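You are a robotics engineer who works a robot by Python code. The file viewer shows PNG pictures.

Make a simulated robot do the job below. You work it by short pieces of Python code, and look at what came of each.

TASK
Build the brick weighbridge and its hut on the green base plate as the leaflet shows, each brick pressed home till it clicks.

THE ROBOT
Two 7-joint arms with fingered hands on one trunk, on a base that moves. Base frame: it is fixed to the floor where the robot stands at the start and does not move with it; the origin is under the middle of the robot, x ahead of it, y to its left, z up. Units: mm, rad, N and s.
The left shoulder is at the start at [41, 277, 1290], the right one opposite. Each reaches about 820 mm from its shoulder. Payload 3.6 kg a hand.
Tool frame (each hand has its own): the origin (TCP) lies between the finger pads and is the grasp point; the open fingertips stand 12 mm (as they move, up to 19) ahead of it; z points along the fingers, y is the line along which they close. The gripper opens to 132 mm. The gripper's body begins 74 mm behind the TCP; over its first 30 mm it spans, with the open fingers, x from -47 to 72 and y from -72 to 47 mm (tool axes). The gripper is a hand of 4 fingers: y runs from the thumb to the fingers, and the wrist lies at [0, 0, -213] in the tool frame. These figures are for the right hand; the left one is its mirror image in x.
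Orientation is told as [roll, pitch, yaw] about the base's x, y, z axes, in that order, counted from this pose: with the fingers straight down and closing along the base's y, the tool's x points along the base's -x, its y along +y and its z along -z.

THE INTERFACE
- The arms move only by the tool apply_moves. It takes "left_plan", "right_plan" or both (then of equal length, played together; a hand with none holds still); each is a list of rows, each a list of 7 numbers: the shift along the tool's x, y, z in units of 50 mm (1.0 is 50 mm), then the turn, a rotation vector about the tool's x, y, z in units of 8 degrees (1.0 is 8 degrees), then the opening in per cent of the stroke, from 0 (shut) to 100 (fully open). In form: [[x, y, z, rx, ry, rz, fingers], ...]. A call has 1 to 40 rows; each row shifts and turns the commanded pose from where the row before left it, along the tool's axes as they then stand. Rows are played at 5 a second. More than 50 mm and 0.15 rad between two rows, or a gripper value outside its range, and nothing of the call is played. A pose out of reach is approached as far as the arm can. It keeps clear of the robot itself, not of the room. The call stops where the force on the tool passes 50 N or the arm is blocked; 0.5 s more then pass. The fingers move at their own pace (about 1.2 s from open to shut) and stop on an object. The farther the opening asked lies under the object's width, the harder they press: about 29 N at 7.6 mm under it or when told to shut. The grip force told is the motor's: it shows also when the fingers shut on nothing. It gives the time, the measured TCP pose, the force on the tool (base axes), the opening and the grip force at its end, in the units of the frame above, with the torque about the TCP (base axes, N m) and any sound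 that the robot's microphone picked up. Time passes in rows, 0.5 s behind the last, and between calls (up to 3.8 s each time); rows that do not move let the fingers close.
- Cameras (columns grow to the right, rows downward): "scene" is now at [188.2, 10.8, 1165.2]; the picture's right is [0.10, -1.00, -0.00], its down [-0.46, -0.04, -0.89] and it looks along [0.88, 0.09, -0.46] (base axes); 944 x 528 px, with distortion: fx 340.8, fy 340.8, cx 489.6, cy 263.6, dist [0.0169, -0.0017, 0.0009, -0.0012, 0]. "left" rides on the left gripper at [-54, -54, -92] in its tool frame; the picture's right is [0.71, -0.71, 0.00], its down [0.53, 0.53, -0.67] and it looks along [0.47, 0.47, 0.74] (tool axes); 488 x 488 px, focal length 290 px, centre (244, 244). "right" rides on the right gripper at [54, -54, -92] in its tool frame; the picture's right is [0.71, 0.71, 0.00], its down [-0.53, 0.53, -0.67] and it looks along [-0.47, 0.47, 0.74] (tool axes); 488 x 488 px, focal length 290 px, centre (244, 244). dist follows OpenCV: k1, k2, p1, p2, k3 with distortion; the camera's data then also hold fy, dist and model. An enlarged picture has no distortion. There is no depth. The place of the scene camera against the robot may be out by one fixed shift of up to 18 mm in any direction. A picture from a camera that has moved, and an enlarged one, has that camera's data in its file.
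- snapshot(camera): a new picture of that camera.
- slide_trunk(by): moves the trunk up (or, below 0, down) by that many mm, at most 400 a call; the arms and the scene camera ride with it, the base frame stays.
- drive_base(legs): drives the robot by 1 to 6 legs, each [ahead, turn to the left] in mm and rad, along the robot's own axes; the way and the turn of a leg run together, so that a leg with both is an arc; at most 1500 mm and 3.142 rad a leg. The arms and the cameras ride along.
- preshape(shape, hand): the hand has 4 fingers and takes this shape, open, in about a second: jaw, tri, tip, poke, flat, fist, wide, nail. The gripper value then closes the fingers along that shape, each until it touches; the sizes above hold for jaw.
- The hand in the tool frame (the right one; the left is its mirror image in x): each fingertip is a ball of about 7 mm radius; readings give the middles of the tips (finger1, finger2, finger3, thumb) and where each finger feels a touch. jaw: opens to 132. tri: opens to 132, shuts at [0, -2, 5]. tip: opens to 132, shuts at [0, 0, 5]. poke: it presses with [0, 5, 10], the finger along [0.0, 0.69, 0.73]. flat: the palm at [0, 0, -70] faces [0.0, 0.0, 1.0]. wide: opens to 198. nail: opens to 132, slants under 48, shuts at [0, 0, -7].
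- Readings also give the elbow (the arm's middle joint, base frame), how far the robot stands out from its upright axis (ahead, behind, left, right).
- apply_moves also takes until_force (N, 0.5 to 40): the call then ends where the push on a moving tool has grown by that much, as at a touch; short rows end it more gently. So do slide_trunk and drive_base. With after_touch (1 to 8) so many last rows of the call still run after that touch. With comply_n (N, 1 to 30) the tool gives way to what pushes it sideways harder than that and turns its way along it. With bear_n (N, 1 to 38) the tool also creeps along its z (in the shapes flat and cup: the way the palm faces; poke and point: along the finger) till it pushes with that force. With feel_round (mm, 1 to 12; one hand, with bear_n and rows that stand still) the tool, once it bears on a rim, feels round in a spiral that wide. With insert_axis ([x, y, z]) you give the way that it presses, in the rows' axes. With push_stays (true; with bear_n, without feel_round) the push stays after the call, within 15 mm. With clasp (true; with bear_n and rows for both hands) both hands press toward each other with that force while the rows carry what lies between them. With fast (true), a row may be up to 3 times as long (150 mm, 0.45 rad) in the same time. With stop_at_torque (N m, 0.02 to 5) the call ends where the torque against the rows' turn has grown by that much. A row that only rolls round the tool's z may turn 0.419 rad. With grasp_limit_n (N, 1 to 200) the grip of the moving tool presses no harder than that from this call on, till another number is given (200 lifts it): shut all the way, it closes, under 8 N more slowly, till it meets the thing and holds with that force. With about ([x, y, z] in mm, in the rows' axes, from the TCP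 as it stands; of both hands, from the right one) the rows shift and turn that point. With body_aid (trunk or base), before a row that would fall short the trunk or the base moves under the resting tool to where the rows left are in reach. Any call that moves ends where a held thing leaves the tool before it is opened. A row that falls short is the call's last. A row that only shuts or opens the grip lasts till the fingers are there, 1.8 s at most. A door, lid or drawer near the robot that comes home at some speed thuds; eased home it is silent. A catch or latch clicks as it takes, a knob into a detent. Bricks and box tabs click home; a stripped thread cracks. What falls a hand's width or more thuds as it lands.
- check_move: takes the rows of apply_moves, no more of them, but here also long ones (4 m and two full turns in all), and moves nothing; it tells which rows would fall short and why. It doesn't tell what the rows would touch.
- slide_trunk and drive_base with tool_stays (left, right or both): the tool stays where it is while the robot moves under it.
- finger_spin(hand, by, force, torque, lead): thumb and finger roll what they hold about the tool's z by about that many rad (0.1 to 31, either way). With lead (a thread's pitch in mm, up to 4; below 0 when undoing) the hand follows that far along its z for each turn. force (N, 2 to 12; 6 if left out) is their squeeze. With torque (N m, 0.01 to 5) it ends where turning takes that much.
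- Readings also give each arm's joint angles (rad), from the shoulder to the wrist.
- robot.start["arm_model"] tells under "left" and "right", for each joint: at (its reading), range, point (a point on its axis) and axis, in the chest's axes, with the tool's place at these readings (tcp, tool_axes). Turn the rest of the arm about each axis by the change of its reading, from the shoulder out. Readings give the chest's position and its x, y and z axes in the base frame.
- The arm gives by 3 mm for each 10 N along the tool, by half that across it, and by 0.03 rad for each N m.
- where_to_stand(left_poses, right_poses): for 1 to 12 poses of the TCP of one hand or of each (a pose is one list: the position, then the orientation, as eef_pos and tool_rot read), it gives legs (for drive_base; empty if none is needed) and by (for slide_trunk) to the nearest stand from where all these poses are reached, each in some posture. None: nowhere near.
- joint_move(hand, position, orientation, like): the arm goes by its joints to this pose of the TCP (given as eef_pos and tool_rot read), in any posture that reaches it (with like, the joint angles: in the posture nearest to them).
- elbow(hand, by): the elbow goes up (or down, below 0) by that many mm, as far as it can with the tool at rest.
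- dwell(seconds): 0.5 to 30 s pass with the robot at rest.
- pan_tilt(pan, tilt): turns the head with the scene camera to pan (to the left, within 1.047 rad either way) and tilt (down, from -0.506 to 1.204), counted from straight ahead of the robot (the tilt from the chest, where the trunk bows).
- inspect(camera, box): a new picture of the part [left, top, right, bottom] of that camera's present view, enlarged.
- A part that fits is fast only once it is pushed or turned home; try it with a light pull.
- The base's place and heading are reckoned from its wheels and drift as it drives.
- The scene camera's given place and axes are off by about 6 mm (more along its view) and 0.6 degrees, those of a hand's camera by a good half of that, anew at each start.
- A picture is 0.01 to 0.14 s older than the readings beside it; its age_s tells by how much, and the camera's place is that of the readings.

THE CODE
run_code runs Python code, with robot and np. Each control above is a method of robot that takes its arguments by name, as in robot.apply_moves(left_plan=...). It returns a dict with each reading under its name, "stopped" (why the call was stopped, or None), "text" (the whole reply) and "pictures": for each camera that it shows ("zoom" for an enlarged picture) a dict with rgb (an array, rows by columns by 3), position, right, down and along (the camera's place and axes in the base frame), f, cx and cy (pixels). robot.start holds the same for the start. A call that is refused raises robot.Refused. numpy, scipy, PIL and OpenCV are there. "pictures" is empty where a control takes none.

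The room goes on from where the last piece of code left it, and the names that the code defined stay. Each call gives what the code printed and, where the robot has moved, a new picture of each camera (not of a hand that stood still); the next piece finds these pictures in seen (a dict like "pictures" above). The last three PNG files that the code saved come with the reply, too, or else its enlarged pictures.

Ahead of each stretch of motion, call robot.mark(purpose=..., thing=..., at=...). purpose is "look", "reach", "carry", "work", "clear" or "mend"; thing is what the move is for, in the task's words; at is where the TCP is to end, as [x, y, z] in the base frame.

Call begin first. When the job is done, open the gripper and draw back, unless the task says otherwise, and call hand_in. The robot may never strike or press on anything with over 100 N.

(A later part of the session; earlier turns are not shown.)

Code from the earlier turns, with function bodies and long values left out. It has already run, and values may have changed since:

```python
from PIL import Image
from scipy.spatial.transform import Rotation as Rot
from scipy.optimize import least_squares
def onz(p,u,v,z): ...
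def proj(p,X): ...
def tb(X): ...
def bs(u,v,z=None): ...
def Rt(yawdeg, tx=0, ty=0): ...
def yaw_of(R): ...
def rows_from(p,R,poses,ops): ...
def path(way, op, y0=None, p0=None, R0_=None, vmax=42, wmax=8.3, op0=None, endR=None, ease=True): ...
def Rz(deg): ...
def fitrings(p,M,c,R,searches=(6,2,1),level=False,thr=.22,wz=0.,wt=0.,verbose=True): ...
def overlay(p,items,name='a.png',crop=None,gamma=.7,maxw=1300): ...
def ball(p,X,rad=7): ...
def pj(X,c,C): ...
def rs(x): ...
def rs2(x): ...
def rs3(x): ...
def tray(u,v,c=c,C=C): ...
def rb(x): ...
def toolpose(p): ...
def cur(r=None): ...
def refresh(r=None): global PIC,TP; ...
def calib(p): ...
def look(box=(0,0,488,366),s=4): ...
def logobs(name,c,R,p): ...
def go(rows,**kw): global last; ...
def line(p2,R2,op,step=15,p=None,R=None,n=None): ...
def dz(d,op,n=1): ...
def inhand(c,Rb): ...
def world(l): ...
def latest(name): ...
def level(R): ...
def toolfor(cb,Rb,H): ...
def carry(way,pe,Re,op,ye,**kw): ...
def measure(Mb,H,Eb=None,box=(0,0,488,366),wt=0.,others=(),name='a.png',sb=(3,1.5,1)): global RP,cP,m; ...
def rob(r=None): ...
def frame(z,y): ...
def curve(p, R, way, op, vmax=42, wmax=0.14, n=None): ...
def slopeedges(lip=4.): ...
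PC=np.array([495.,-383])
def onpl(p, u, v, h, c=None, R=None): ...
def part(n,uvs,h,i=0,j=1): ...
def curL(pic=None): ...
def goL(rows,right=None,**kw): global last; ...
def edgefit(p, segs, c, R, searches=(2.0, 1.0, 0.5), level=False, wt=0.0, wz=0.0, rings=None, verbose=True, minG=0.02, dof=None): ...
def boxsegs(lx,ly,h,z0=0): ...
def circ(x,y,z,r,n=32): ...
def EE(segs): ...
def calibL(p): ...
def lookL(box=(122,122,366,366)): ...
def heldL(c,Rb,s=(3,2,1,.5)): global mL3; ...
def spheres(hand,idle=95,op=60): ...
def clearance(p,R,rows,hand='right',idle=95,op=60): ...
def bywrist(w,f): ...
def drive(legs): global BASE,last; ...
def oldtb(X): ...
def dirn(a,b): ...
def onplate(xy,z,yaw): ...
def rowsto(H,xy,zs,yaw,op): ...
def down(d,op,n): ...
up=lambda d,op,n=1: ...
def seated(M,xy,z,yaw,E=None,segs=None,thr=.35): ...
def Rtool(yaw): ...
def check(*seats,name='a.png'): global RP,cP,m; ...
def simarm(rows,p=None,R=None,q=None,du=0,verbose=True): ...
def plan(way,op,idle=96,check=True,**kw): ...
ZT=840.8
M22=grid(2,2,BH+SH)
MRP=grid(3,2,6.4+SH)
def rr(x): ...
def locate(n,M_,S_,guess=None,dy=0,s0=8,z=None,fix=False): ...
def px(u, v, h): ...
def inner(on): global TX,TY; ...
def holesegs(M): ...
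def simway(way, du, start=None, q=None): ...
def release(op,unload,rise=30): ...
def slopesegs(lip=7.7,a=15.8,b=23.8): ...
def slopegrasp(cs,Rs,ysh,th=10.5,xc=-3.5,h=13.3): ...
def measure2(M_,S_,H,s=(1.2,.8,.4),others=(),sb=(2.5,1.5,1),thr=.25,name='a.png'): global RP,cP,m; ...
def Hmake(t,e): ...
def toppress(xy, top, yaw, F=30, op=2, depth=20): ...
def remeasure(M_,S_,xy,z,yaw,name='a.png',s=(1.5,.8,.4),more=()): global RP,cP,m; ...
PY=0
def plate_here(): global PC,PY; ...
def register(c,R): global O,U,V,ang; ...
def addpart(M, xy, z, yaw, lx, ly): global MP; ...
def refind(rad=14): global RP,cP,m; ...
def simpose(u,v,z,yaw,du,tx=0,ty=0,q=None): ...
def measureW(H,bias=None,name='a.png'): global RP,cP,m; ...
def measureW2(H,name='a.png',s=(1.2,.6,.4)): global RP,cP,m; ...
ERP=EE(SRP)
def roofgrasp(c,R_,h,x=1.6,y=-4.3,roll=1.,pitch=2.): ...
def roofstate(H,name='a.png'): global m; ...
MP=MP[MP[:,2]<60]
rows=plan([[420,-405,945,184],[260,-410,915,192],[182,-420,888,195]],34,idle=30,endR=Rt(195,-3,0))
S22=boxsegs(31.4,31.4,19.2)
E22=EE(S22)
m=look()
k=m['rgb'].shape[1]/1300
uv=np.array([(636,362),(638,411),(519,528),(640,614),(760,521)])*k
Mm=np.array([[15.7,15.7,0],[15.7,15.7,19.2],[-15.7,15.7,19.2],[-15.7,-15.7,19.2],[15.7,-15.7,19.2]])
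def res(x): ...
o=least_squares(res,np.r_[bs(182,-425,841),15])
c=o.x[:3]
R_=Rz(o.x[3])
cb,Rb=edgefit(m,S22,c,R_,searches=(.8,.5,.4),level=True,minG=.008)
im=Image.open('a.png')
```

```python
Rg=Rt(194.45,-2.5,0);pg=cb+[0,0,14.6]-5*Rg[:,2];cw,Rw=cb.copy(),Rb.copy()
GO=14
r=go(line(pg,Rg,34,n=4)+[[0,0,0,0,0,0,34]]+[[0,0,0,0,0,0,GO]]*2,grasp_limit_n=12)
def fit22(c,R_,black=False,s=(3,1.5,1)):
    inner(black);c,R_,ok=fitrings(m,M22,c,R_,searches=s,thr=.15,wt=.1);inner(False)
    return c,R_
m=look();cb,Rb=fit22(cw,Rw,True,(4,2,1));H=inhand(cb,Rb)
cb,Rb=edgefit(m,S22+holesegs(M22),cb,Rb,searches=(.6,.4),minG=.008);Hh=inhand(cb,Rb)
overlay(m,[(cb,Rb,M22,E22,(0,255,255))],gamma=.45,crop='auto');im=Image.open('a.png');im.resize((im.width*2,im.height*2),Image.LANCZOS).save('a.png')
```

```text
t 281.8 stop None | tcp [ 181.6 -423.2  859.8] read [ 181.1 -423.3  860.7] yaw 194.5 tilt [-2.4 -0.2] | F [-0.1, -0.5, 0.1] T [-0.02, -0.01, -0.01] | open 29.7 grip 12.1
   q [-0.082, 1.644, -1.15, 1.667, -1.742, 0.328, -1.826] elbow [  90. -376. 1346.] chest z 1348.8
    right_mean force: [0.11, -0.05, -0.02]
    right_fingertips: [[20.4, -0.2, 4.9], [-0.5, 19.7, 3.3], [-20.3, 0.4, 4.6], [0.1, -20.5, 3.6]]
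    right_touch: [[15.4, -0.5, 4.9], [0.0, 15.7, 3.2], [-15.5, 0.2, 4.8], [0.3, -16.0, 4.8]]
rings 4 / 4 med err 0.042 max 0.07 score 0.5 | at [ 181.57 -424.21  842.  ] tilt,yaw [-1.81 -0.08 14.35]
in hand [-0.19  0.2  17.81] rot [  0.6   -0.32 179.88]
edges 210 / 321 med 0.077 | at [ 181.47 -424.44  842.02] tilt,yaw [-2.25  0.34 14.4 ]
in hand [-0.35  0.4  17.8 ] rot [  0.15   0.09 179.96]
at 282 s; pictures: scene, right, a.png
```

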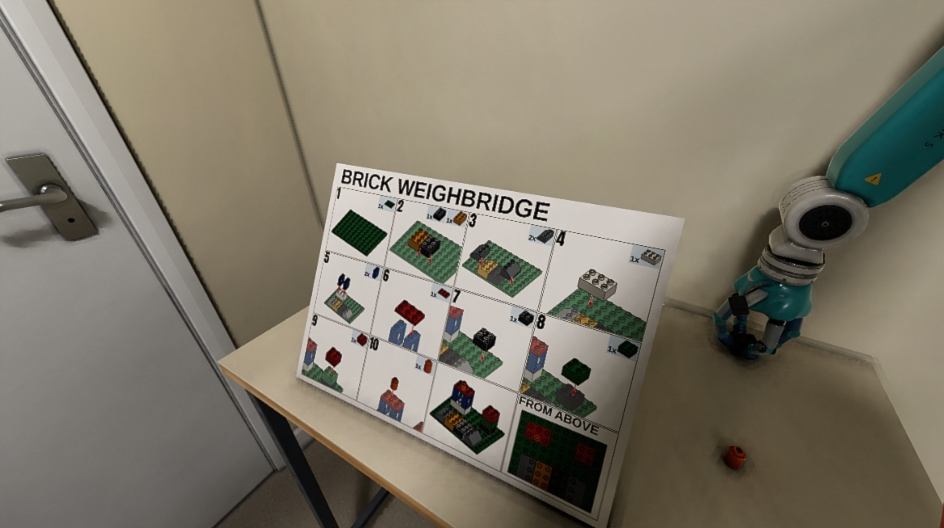

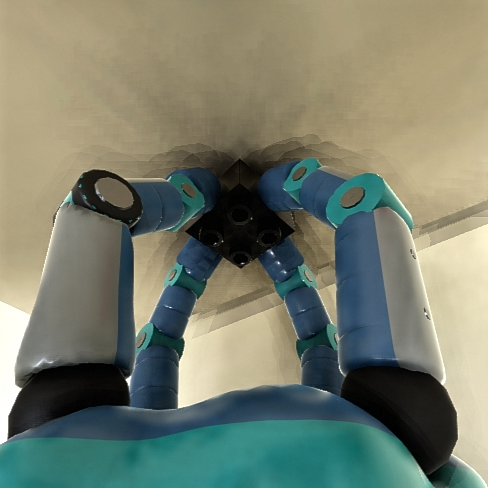

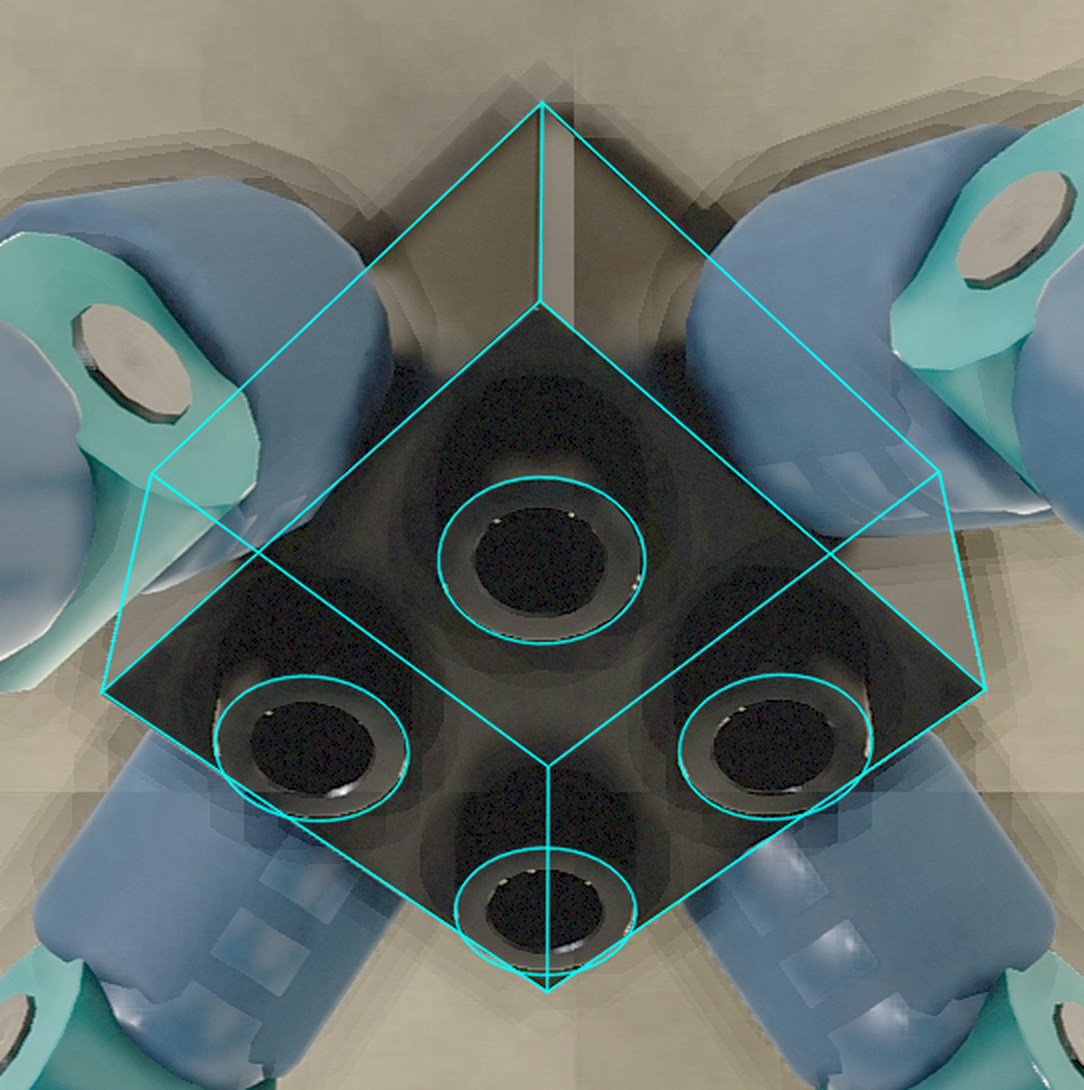

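```python
p,R=cur();pc=calib(dict(PIC));C=R.T@(np.array(pc['position'])-p)
def onplane(u,v,y):
    d=R.T@(onz(pc,u,v,800)-np.array(pc['position']));return np.round(C+d*(y-C[1])/d[1],1)
for y in (-8,-10): print(y,'now',onplane(352,198,y),onplane(378,215,y),onplane(302,172,y),'| at 34%',onplane(375,187,y),onplane(411,205,y),'| at 42%',onplane(389,182,y),onplane(426,200,y))
cP,RP=bs(*PC,847.3),Rz(PY)
pe,Re=toolfor(*onplate((-48,-32),9,0),Hh);e=tb(pe);t=tb(cur()[0]);ye=(yaw_of(Re)+90)%360-90;print(e,ye)
rows=plan([[t[0]+8,t[1]+3,t[2]+16,194],[300,-412,892,186],[e[0]-25,e[1]+1,e[2]+10,ye],[e[0],e[1],e[2],ye]],GO,idle=25,endR=Re,vmax=36)
```

```text
-8 now [ 44.9  -8.  -35.3] [ 47.8  -8.  -44.5] [ 35.3  -8.  -10.6] | at 34% [ 50.1  -8.  -36.6] [ 53.5  -8.  -46.9] | at 42% [ 52.8  -8.  -37.8] [ 55.8  -8.  -47.7]
-10 now [ 45.3 -10.  -37.8] [ 48.1 -10.  -46.7] [ 36.2 -10.  -14.3] | at 34% [ 50.2 -10.  -39.1] [ 53.5 -10.  -48.9] | at 42% [ 52.8 -10.  -40.3] [ 55.7 -10.  -49.7]
[ 430.216 -420.846  874.098] 178.06821016146893
9 rows; clear of leaflet 138 (row 4 ) of wall 8 (row 8 )
sim: err 0.0 arm-leaflet 131 elbow-wall 50 min|q6| 0.35 margin 0.77 end q [ 0.45  1.25 -1.01  1.25 -1.68  0.96 -1.66] elbow [ 201. -362. 1255.]
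every row is in reach
at 282 s; pictures: scene
```

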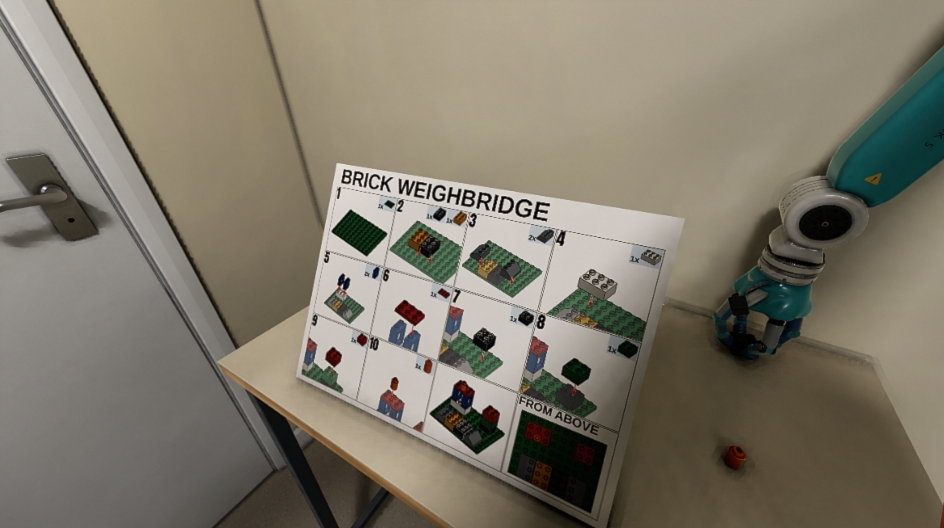

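```python
robot.mark(purpose='carry',thing='black 2x2 brick',at=[float(x) for x in toolfor(*onplate((-48,-32),0,0),Hh)[0]])
rows1,_=path([[t[0]+8,t[1]+3,t[2]+16,194],[300,-412,892,186],[e[0]-12,e[1]+.5,e[2]+5,ye]],GO,endR=Re,vmax=36)
p,R=cur()
for w in rows1: p=p+R@np.array(w[:3])*50;R=R@Rot.from_rotvec(np.radians(np.array(w[3:6])*8)).as_matrix()
rows=rows1+rows_from(p,R,[(pe+(p-pe)*.35,Re),(pe,Re)],[GO]*2)
r=go(rows)
def measure22(H,black=False,name='a.png'):
    global m,cP,RP
    m=look();p,R=cur();cP,RP,ok=fitrings(m,MP,cP,RP,searches=(5,3,1.5,1),thr=.35)
    cb,Rb=fit22(p+R@H[0],R@H[1],black);print('rings: on plate',np.round(RP.T@(cb-cP),2),'rot',np.round(Rot.from_matrix(RP.T@Rb).as_euler('xyz',degrees=True),2))
    cb,Rb=edgefit(m,S22+holesegs(M22),cb,Rb,searches=(.6,.4),minG=.008);H=inhand(cb,Rb)
    print('on plate',np.round(RP.T@(cb-cP),2),'rot',np.round(Rot.from_matrix(RP.T@Rb).as_euler('xyz',degrees=True),2))
    overlay(m,[(cP,RP,MP[ok],None,(255,0,255)),(cb,Rb,M22,E22,(0,255,255))],name,gamma=.55);return H
H2=measure22(Hh,True)
```

```text
t 284.9 stop None | tcp [ 428.3 -421.6  875.4] read [ 428.6 -421.2  874.6] yaw 178.2 tilt [-0.   0.5] | F [0.0, -0.5, -0.7] T [0.02, -0.03, -0.01] | open 29.8 grip 11.8
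   q [0.436, 1.258, -0.998, 1.257, -1.67, 0.949, -1.67] elbow [ 198. -367. 1259.] chest z 1348.8
    right_fingertips: [[20.4, -0.2, 4.9], [-0.5, 19.7, 3.3], [-20.3, 0.4, 4.6], [0.1, -20.5, 3.6]]
    right_touch: [[16.2, -0.5, 4.8], [-0.5, 16.9, 3.9], [-15.9, 0.3, 5.5], [-0.1, -15.0, 3.6]]
rings 21 / 62 med err 0.065 max 0.31 score 0.55 | at [ 478.81 -390.63  847.18] tilt,yaw [-0.03  0.23 -2.04]
rings 4 / 4 med err 0.033 max 0.04 score 0.48 | at [ 427.64 -422.4   856.93] tilt,yaw [ 0.19 -0.29 -1.84]
rings: on plate [-50.03 -33.58   9.53] rot [ 0.22 -0.53  0.2 ]
edges 191 / 321 med 0.082 | at [ 427.87 -422.17  857.36] tilt,yaw [ 0.3  -0.16 -1.94]
in hand [-0.57  0.61 18.07] rot [  0.3    0.34 179.87]
on plate [-49.82 -33.34   9.95] rot [ 0.33 -0.39  0.1 ]
at 285 s; pictures: scene, right, a.png
```

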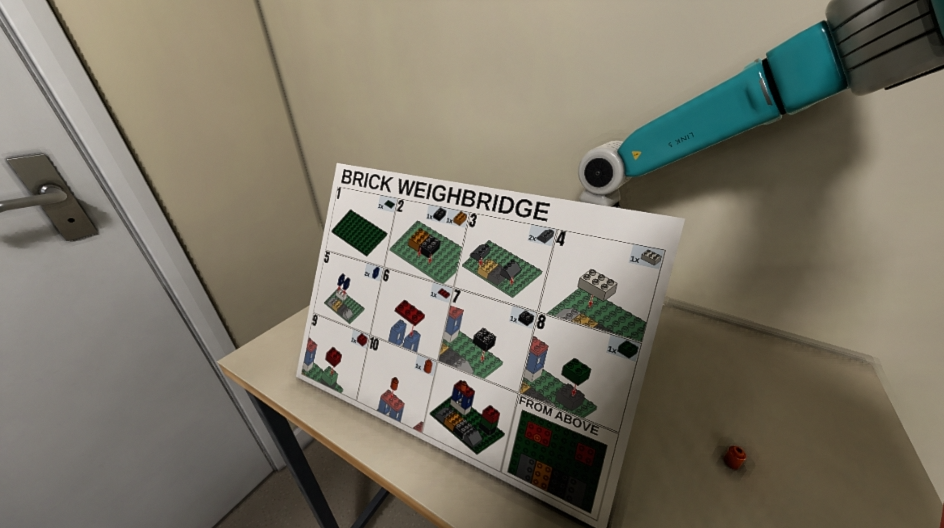

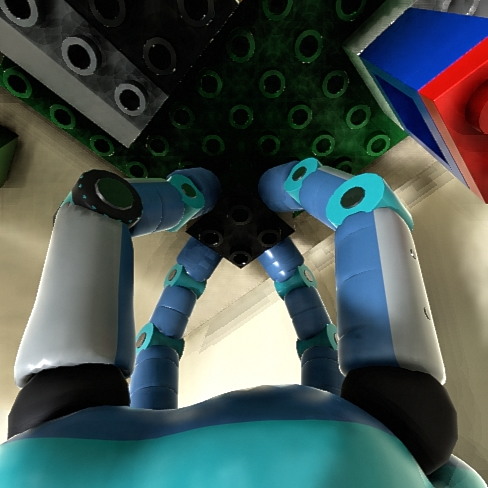

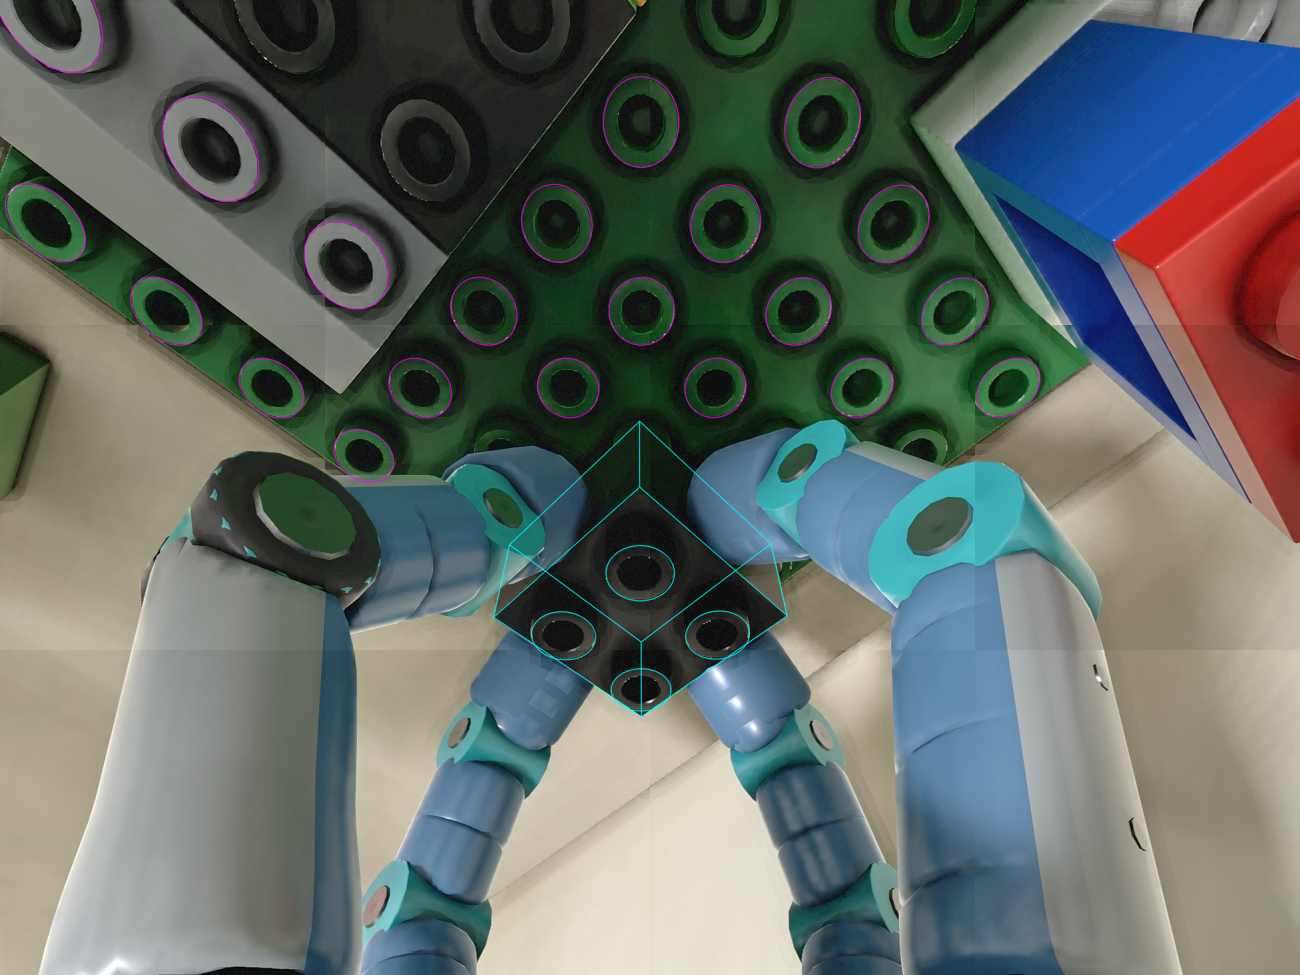

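```python
Hh=Hmake((-0.35,0.4,17.85),(0.3,0.1,179.9))
r=go(rowsto(Hh,(-48,-32),[8,6.8,6.2],0,GO))
H2=measure22(Hh,True);p,R=cur();d=RP.T@(p+R@Hh[0]-cP);print(np.round(d,2))
r=go(rowsto(Hh,(-48,-32),[5.8,5.2,4.5,3.8,3,2.2,1.4,.6,-.2,-1],0,GO),until_force=3.5)
H2=measure22(Hh,True)
```

```text
t 285.9 stop None | tcp [ 431.4 -419.3  871.2] read [ 430.7 -420.3  870. ] yaw 178.1 tilt [-0.5 -0.2] | F [-1.1, 0.4, -0.5] T [-0.01, 0.0, 0.02] | open 29.8 grip 12.4
   q [0.449, 1.239, -1.007, 1.239, -1.686, 0.962, -1.66] elbow [ 201. -357. 1254.] chest z 1348.8
    right_fingertips: [[20.4, -0.2, 4.9], [-0.5, 19.7, 3.3], [-20.3, 0.4, 4.6], [-0.6, -20.0, 4.6]]
    right_touch: [[15.4, -0.5, 4.7], [0.0, 16.6, 3.9], [-16.3, -0.2, 5.6], [0.0, -14.6, 4.0]]
rings 22 / 62 med err 0.051 max 0.43 score 0.53 | at [ 479.69 -390.19  847.23] tilt,yaw [-0.12  0.19 -2.1 ]
rings 4 / 4 med err 0.05 max 0.06 score 0.51 | at [ 430.41 -420.43  852.54] tilt,yaw [ 0.05  0.39 -1.91]
rings: on plate [-48.16 -32.04   5.07] rot [0.17 0.2  0.2 ]
edges 194 / 321 med 0.084 | at [ 430.76 -420.05  853.15] tilt,yaw [ 0.28  0.54 -1.97]
in hand [-0.54  0.58 18.08] rot [  0.8    0.3  179.92]
on plate [-47.82 -31.65   5.69] rot [0.41 0.34 0.14]
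[-47.63 -31.46   5.92]
t 288.4 stop stopped in row 10 (right hand): the force on the tool changed by as much as was asked; the commanded pose now lies on the row's line, as far along as the tool got | tcp [ 431.2 -421.   867.9] read [ 429.3 -421.7  868.3] yaw 178.2 tilt [-0.5 -0.3] | F [-2.1, -0.1, 1.2] T [0.01, 0.01, -0.01] | open 29.7 grip 12.0
   q [0.449, 1.23, -1.009, 1.222, -1.684, 0.958, -1.672] elbow [ 203. -358. 1253.] chest z 1348.8
    right_fingertips: [[20.0, -0.3, 4.0], [-0.5, 19.7, 3.3], [-20.3, 0.4, 4.6], [-0.6, -20.0, 4.6]]
    right_touch: [[16.2, -0.3, 3.5], [0.5, 15.5, 4.2], [-16.8, 0.6, 5.2], [0.0, -15.3, 4.3]]
    stopped in row 10 (right hand): the force on the tool changed by as much as was asked; the commanded pose now lies on the row's line, as far along as the tool got
rings 20 / 62 med err 0.058 max 0.41 score 0.55 | at [ 479.64 -391.18  846.9 ] tilt,yaw [-0.03  0.24 -1.81]
rings 4 / 4 med err 0.018 max 0.03 score 0.54 | at [ 430.27 -421.97  849.63] tilt,yaw [ 0.13  0.46 -1.94]
rings: on plate [-48.39 -32.33   2.51] rot [ 0.17  0.23 -0.13]
edges 204 / 321 med 0.083 | at [ 430.5  -421.74  850.16] tilt,yaw [ 0.13  0.83 -2.05]
in hand [-0.6   0.58 17.79] rot [  0.64   0.55 179.77]
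on plate [-48.16 -32.1    3.05] rot [ 0.17  0.59 -0.24]
at 288 s; pictures: scene, right, a.png
```

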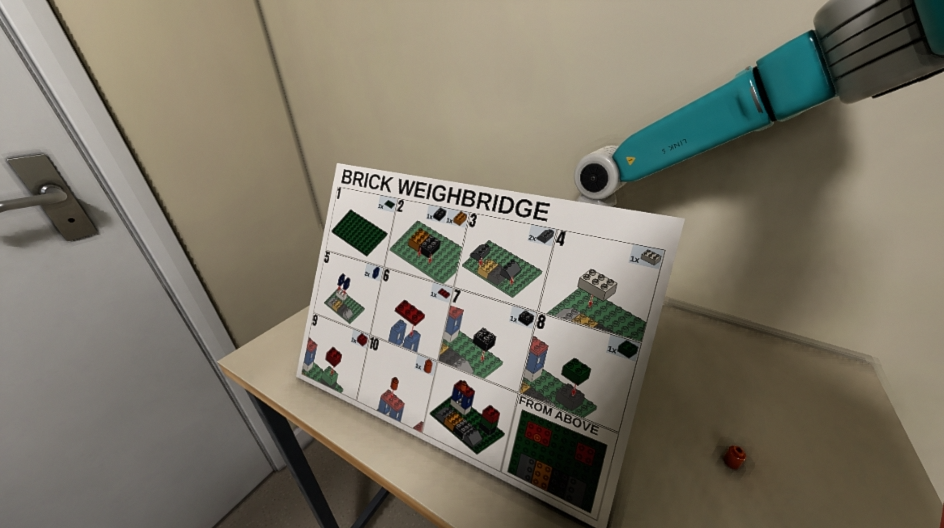

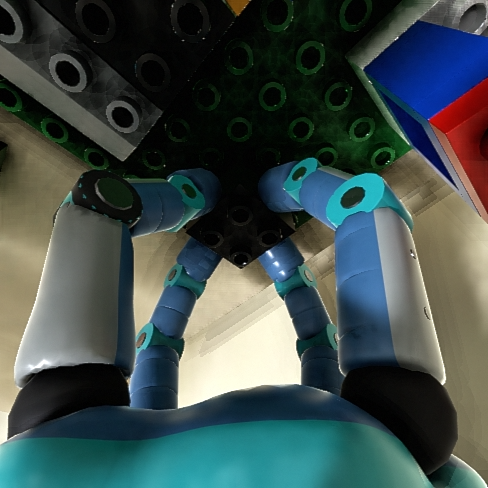

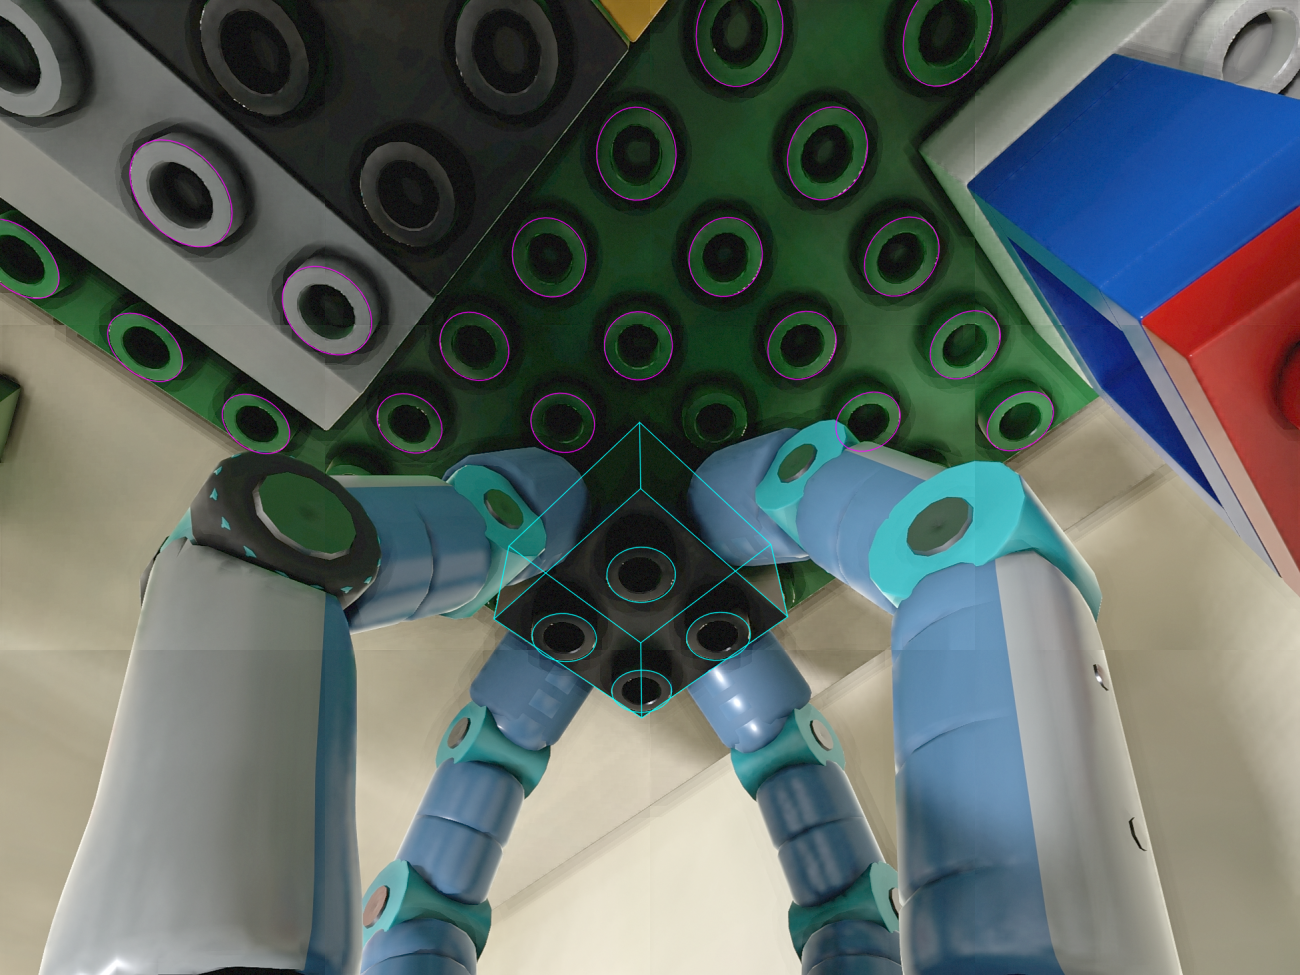

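```python
robot.mark(purpose='work',thing='black 2x2 brick (press home)',at=[float(x) for x in toolfor(*onplate((-48,-32),0,0),Hh)[0]])
r=go(down(13,GO,11),until_force=22,grasp_limit_n=21)
H2=measure22(H2,True)
```

```text
t 290.9 stop None | tcp [ 431.4 -420.6  863.3] read [ 429.9 -421.7  863.3] yaw 178.1 tilt [-0.7  0.1] | F [-3.2, 0.4, 18.3] T [-0.01, 0.01, -0.02] | open 31.0 grip 20.9
   q [0.449, 1.215, -1.011, 1.201, -1.689, 0.948, -1.677] elbow [ 205. -360. 1247.] chest z 1347.7
    right_fingertips: [[19.3, -0.5, 4.3], [-0.5, 19.7, 3.3], [-19.3, 0.0, 3.6], [0.1, -18.9, 3.4]]
    right_touch: [[15.6, -0.1, 3.9], [-0.2, 15.6, 3.5], [-16.3, 0.8, 4.6], [0.2, -15.0, 2.8]]
    heard: click
rings 17 / 62 med err 0.069 max 0.23 score 0.55 | at [ 479.86 -390.89  846.87] tilt,yaw [-0.09  0.19 -1.83]
rings 4 / 4 med err 0.006 max 0.01 score 0.5 | at [ 430.32 -421.7   846.39] tilt,yaw [-0.1   0.46 -1.89]
rings: on plate [-48.53 -32.37  -0.7 ] rot [-0.01  0.26 -0.06]
edges 175 / 321 med 0.106 | at [ 430.6  -421.62  846.69] tilt,yaw [-0.15  0.26 -1.87]
in hand [-0.81  0.86 16.65] rot [   0.58    0.34 -179.99]
on plate [-48.25 -32.29  -0.39] rot [-0.06  0.07 -0.04]
at 291 s; pictures: scene, right, left, a.png
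```

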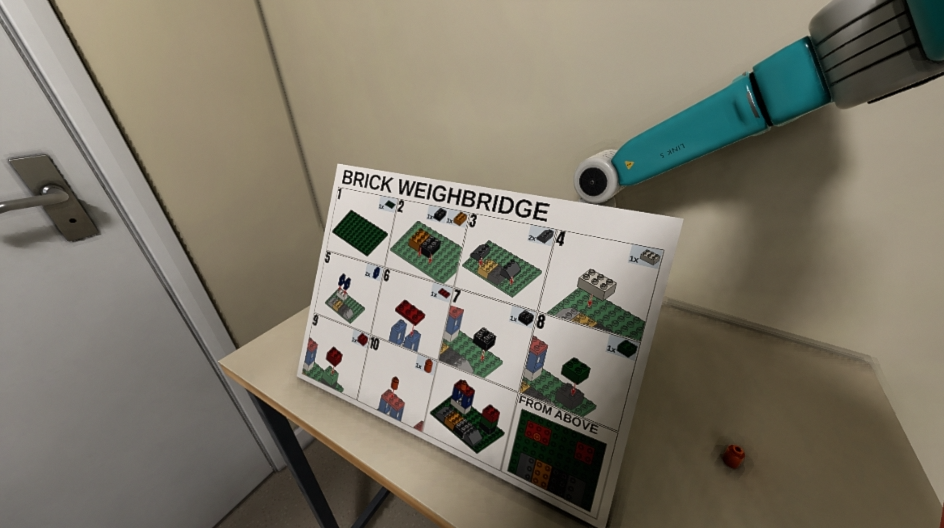

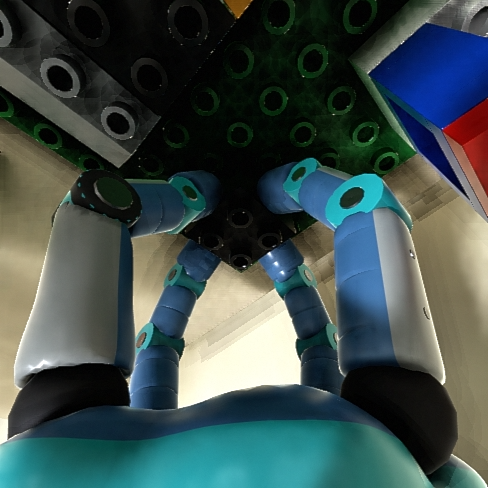

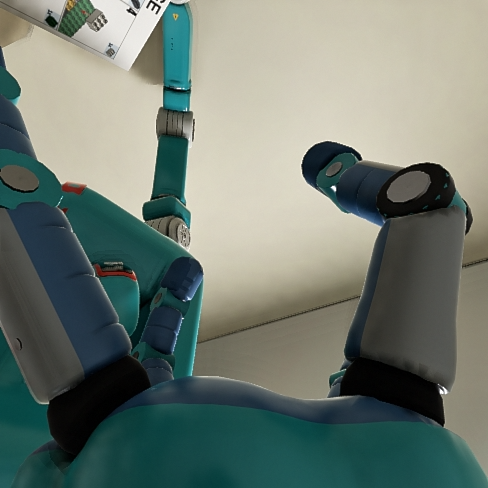

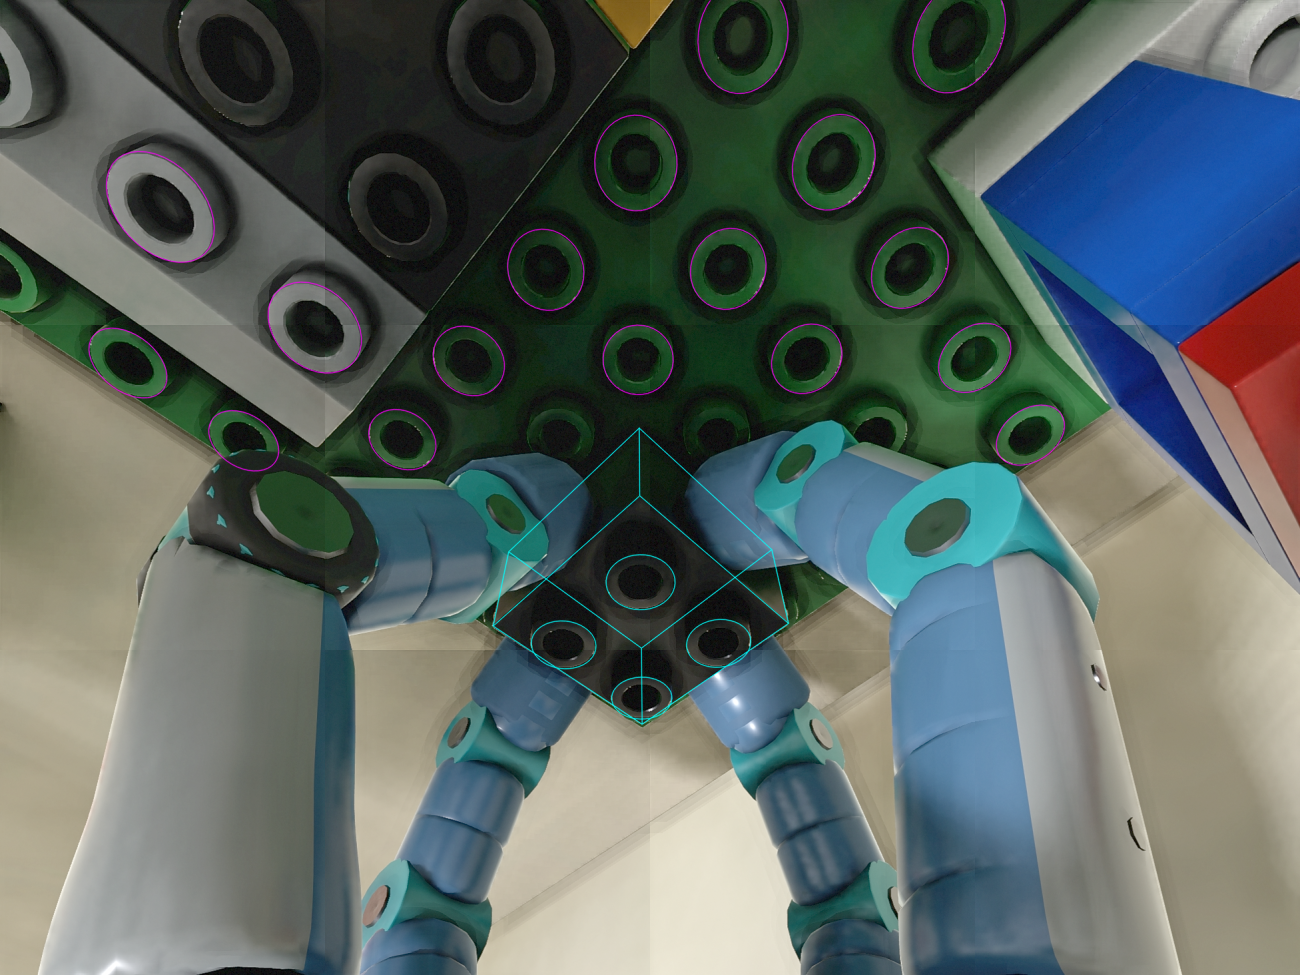

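```python
robot.mark(purpose='clear',thing='black 2x2 brick',at=[float(x) for x in cur()[0]+[0,0,30]])
r=release(29,8,rise=28)
MP=MP[~((np.abs(MP[:,0]+48)<16)&(np.abs(MP[:,1]+32)<16))]
m=look();refind(7);plate_here()
p,R=cur();pc=calib(dict(PIC));C=R.T@(np.array(pc['position'])-p)
def toolray(u,v):
    d=R.T@(onz(pc,u,v,0)-np.array(pc['position']));return d/np.linalg.norm(d)
d1=[R.T@np.array(pc[k]) for k in ('right','down','along')]
Ro=Rt(-3.7,.2,-7);po=bs(245,-258.9,920)+Ro@C;n=np.cross(bs(389.3,-73.1,0)-bs(398,-252.4,0),[0,0,1])
for u,v in [(144,259),(142,290),(140,330),(139,360)]:
    d=Ro@(d1[2]+d1[0]*(u-pc['cx'])/pc['f']+d1[1]*(v-pc['cy'])/pc['f']);print((u,v),np.round(tb(po+d*((bs(398,-252.4,0)-po)@n)/(d@n))))
print(np.round(tb(bs(365.9,-320.8,860)+Rt(184)@C)))
```

```text
t 292.8 stop None | tcp [ 431.8 -420.   891.7] read [ 429.7 -421.8  890.7] yaw 177.8 tilt [-0.6 -0.2] | F [0.1, 0.5, 0.3] T [0.0, -0.02, -0.01] | open 38.4 grip 0.1
   q [0.45, 1.293, -0.997, 1.304, -1.677, 0.983, -1.628] elbow [ 196. -365. 1271.] chest z 1349.0
    right_fingertips: [[24.6, 0.2, 5.5], [0.8, 24.6, 4.7], [-25.3, 0.6, 4.8], [0.1, -24.1, 4.0]]
1.211845338344574 (np.int64(0), np.int64(0))
rings 24 / 58 med err 0.064 max 0.23 score 0.59 | at [ 480.96 -390.46  847.98] tilt,yaw [-0.17  0.21 -1.82]
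plate at [ 481.  -390.5] -1.82
(144, 259) [ 398. -252.  844.]
(142, 290) [ 398. -244.  873.]
(140, 330) [ 397. -234.  906.]
(139, 360) [ 397. -227.  927.]
[ 415. -266.  951.]
at 293 s; pictures: scene, right, left, 1548_zoom.png, 1549_zoom.png, 1550_zoom.png
```

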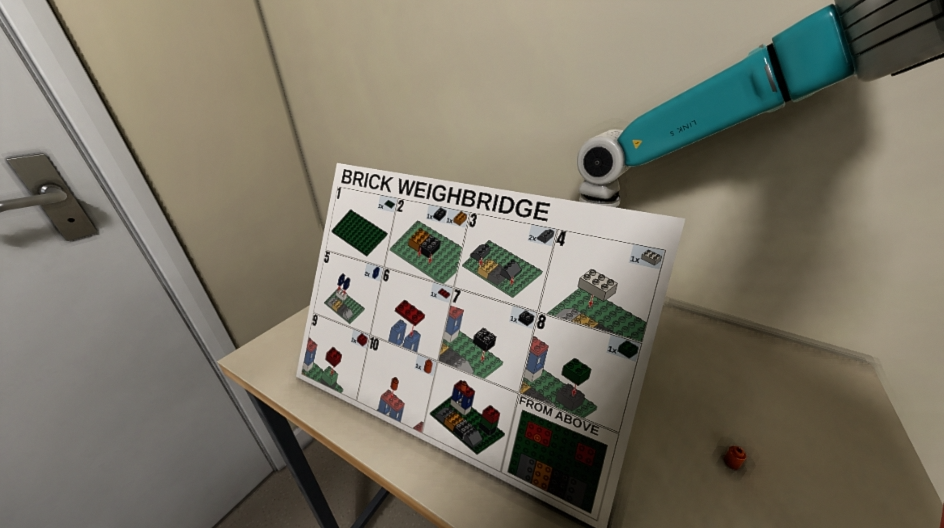

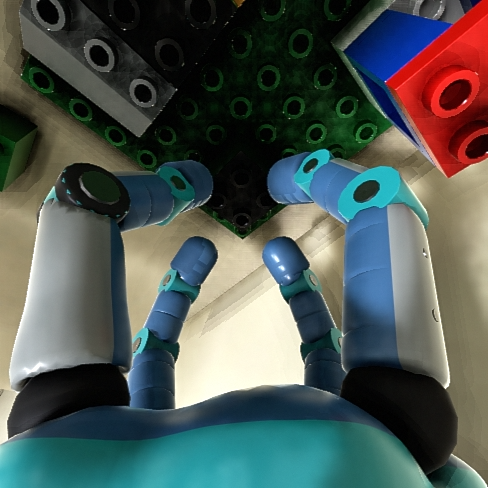

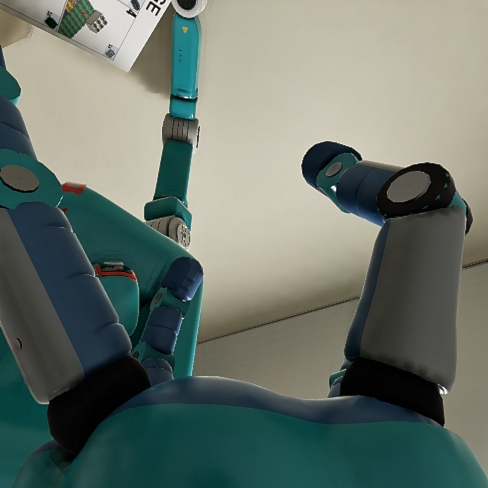

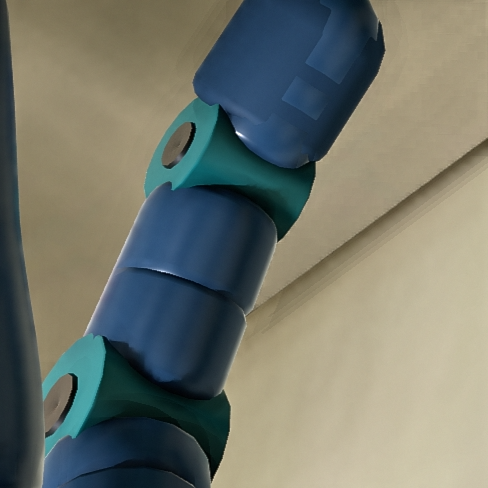

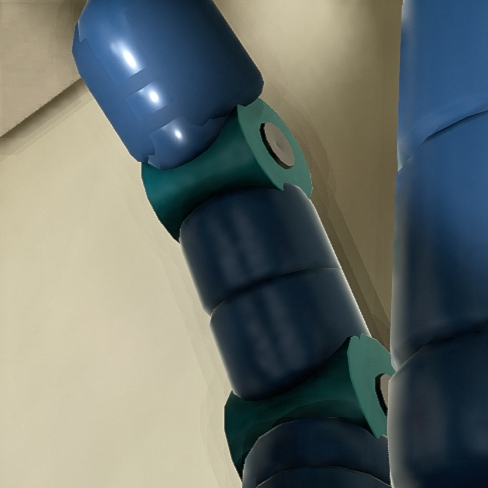

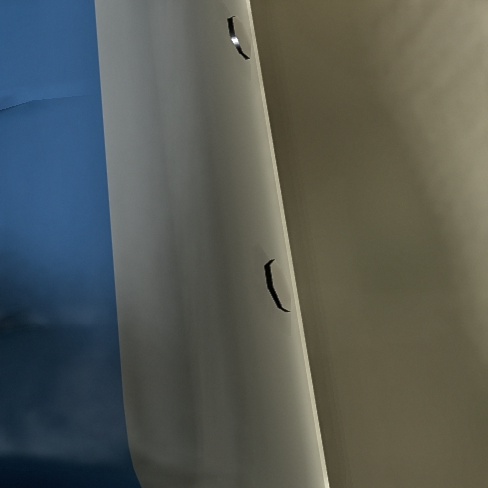

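```python
robot.mark(purpose='reach',thing='green 2x2 brick',at=[float(x) for x in bs(365.9,-320.8,ZT+19)])
rows=plan([[398,-372,897,181],[365.9,-321.5,886,184]],36,idle=32,vmax=30)
r=go(rows)
m=look();cb,Rb=locate('green',M22,S22);H=inhand(cb,Rb)
overlay(m,[(cb,Rb,M22,E22,(0,255,255))],gamma=.6)
```

```text
6 rows; clear of leaflet 56 (row 5 ) of wall 15 (row 0 )
sim: err 0.0 arm-leaflet 59 elbow-wall 55 min|q6| 0.88 margin 0.72 end q [ 0.3   1.42 -1.05  1.8  -1.94  0.88 -1.27] elbow [ 155. -374. 1290.]
every row is in reach
t 294.4 stop None | tcp [ 365.9 -322.8  885.5] read [ 365.  -321.9  884.5] yaw 184.0 tilt [0.  0.2] | F [0.4, 0.6, 1.3] T [0.01, -0.01, 0.02] | open 48.6 grip 0.1
   q [0.291, 1.424, -1.042, 1.799, -1.944, 0.874, -1.276] elbow [ 153. -373. 1291.] chest z 1349.0
    right_fingertips: [[30.0, 0.3, 5.1], [0.9, 29.7, 5.2], [-29.4, 0.6, 4.6], [0.2, -31.2, 5.2]]
edges 136 / 225 med 0.073 | at [ 365.24 -320.32  840.99] tilt,yaw [-0.02  0.03  4.08]
    green rings 4
in hand [-0.68 -2.52 44.53] rot [  -0.03    0.22 -179.9 ]
at 294 s; pictures: scene, right, a.png
```

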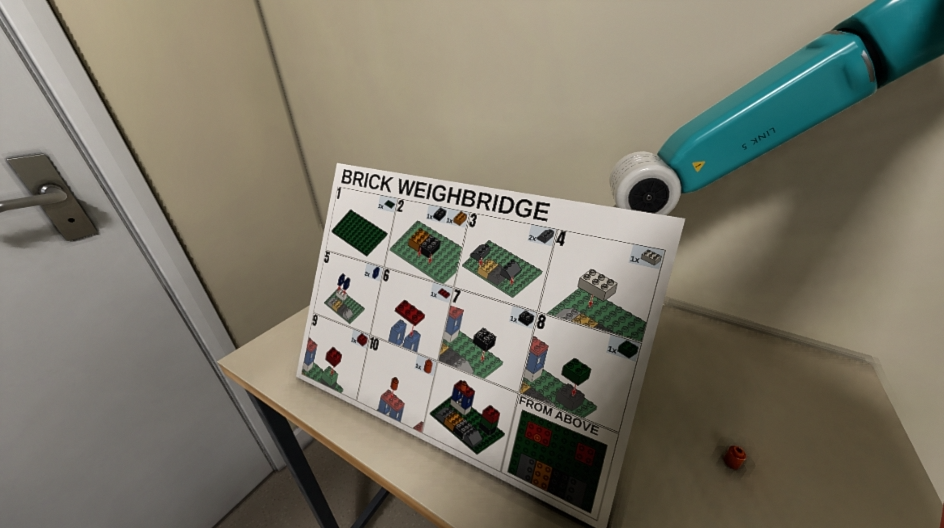

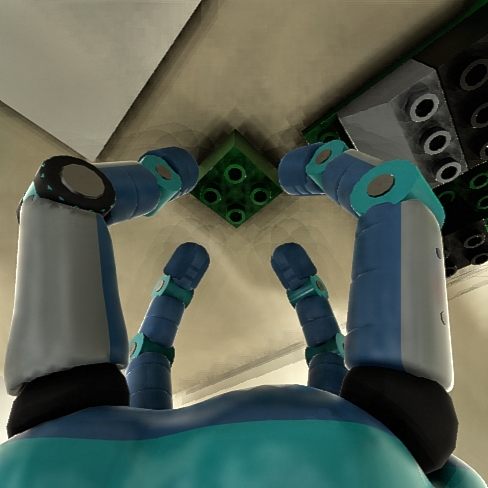

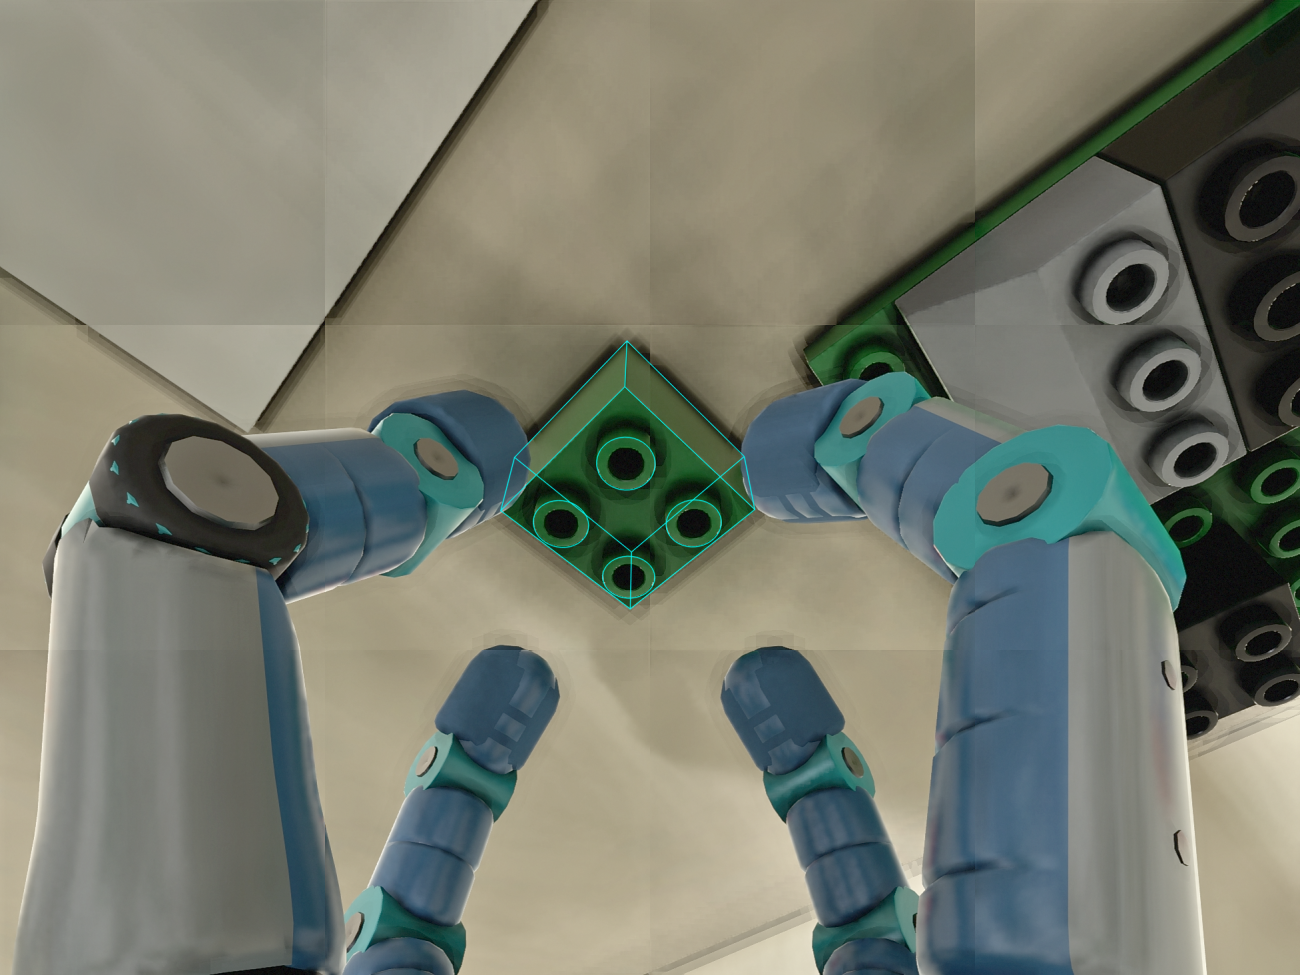

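```python
cw,Rw=cb.copy(),level(Rb);pg,Rg=toolfor(cw,Rw,Hmake((0,0,18.8),(0,0,180)))
r=go(line(pg,Rg,33,n=3)+[[0,0,0,0,0,0,33]]+[[0,0,0,0,0,0,GO]]*2,grasp_limit_n=12)
m=look();cb,Rb=fit22(cw,Rw,False,(4,2,1));Hh=inhand(cb,Rb)
overlay(m,[(cb,Rb,M22,E22,(0,255,255))],gamma=.55,crop='auto')
cP,RP=bs(*PC,847.3),Rz(PY)
pe,Re=toolfor(*onplate((-48,-32),19.2+8.5,0),Hh);e=tb(pe);t=tb(cur()[0]);ye=(yaw_of(Re)+90)%360-90;print(e,ye)
rows=plan([[t[0],t[1]-3,t[2]+18,184],[385,-375,900,181],[e[0]-8,e[1]+3,e[2]+5,ye],[e[0],e[1],e[2],ye]],GO,idle=25,endR=Re,vmax=26)
```

```text
t 296.3 stop None | tcp [ 364.9 -321.   859.7] read [ 363.9 -321.5  858.4] yaw 184.0 tilt [0.1 0.1] | F [0.1, 0.0, -0.5] T [0.03, 0.03, 0.01] | open 30.2 grip 12.0
   q [0.281, 1.36, -1.059, 1.733, -1.979, 0.852, -1.283] elbow [ 156. -370. 1269.] chest z 1349.0
    right_mean force: [-0.13, 0.03, 0.13]
    right_fingertips: [[20.4, -0.3, 2.9], [0.2, 21.0, 4.4], [-19.7, -0.4, 4.4], [-0.4, -19.7, 3.6]]
    right_touch: [[15.6, -0.6, 3.8], [1.3, 16.3, 4.1], [-15.7, -0.3, 3.4], [-1.0, -15.7, 4.0]]
rings 4 / 4 med err 0.026 max 0.03 score 0.53 | at [ 364.99 -321.26  842.41] tilt,yaw [ 0.26 -0.08  4.05]
in hand [ 0.01  0.33 17.29] rot [   0.19    0.06 -179.93]
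[ 431.951 -420.532  892.287] 178.11287599901834
7 rows; clear of leaflet 59 (row 0 ) of wall 9 (row 6 )
sim: err 0.0 arm-leaflet 59 elbow-wall 53 min|q6| 0.87 margin 0.76 end q [ 0.46  1.29 -1.    1.29 -1.67  0.98 -1.65] elbow [ 198. -365. 1267.]
every row is in reach
at 296 s; pictures: scene, right, a.png
```

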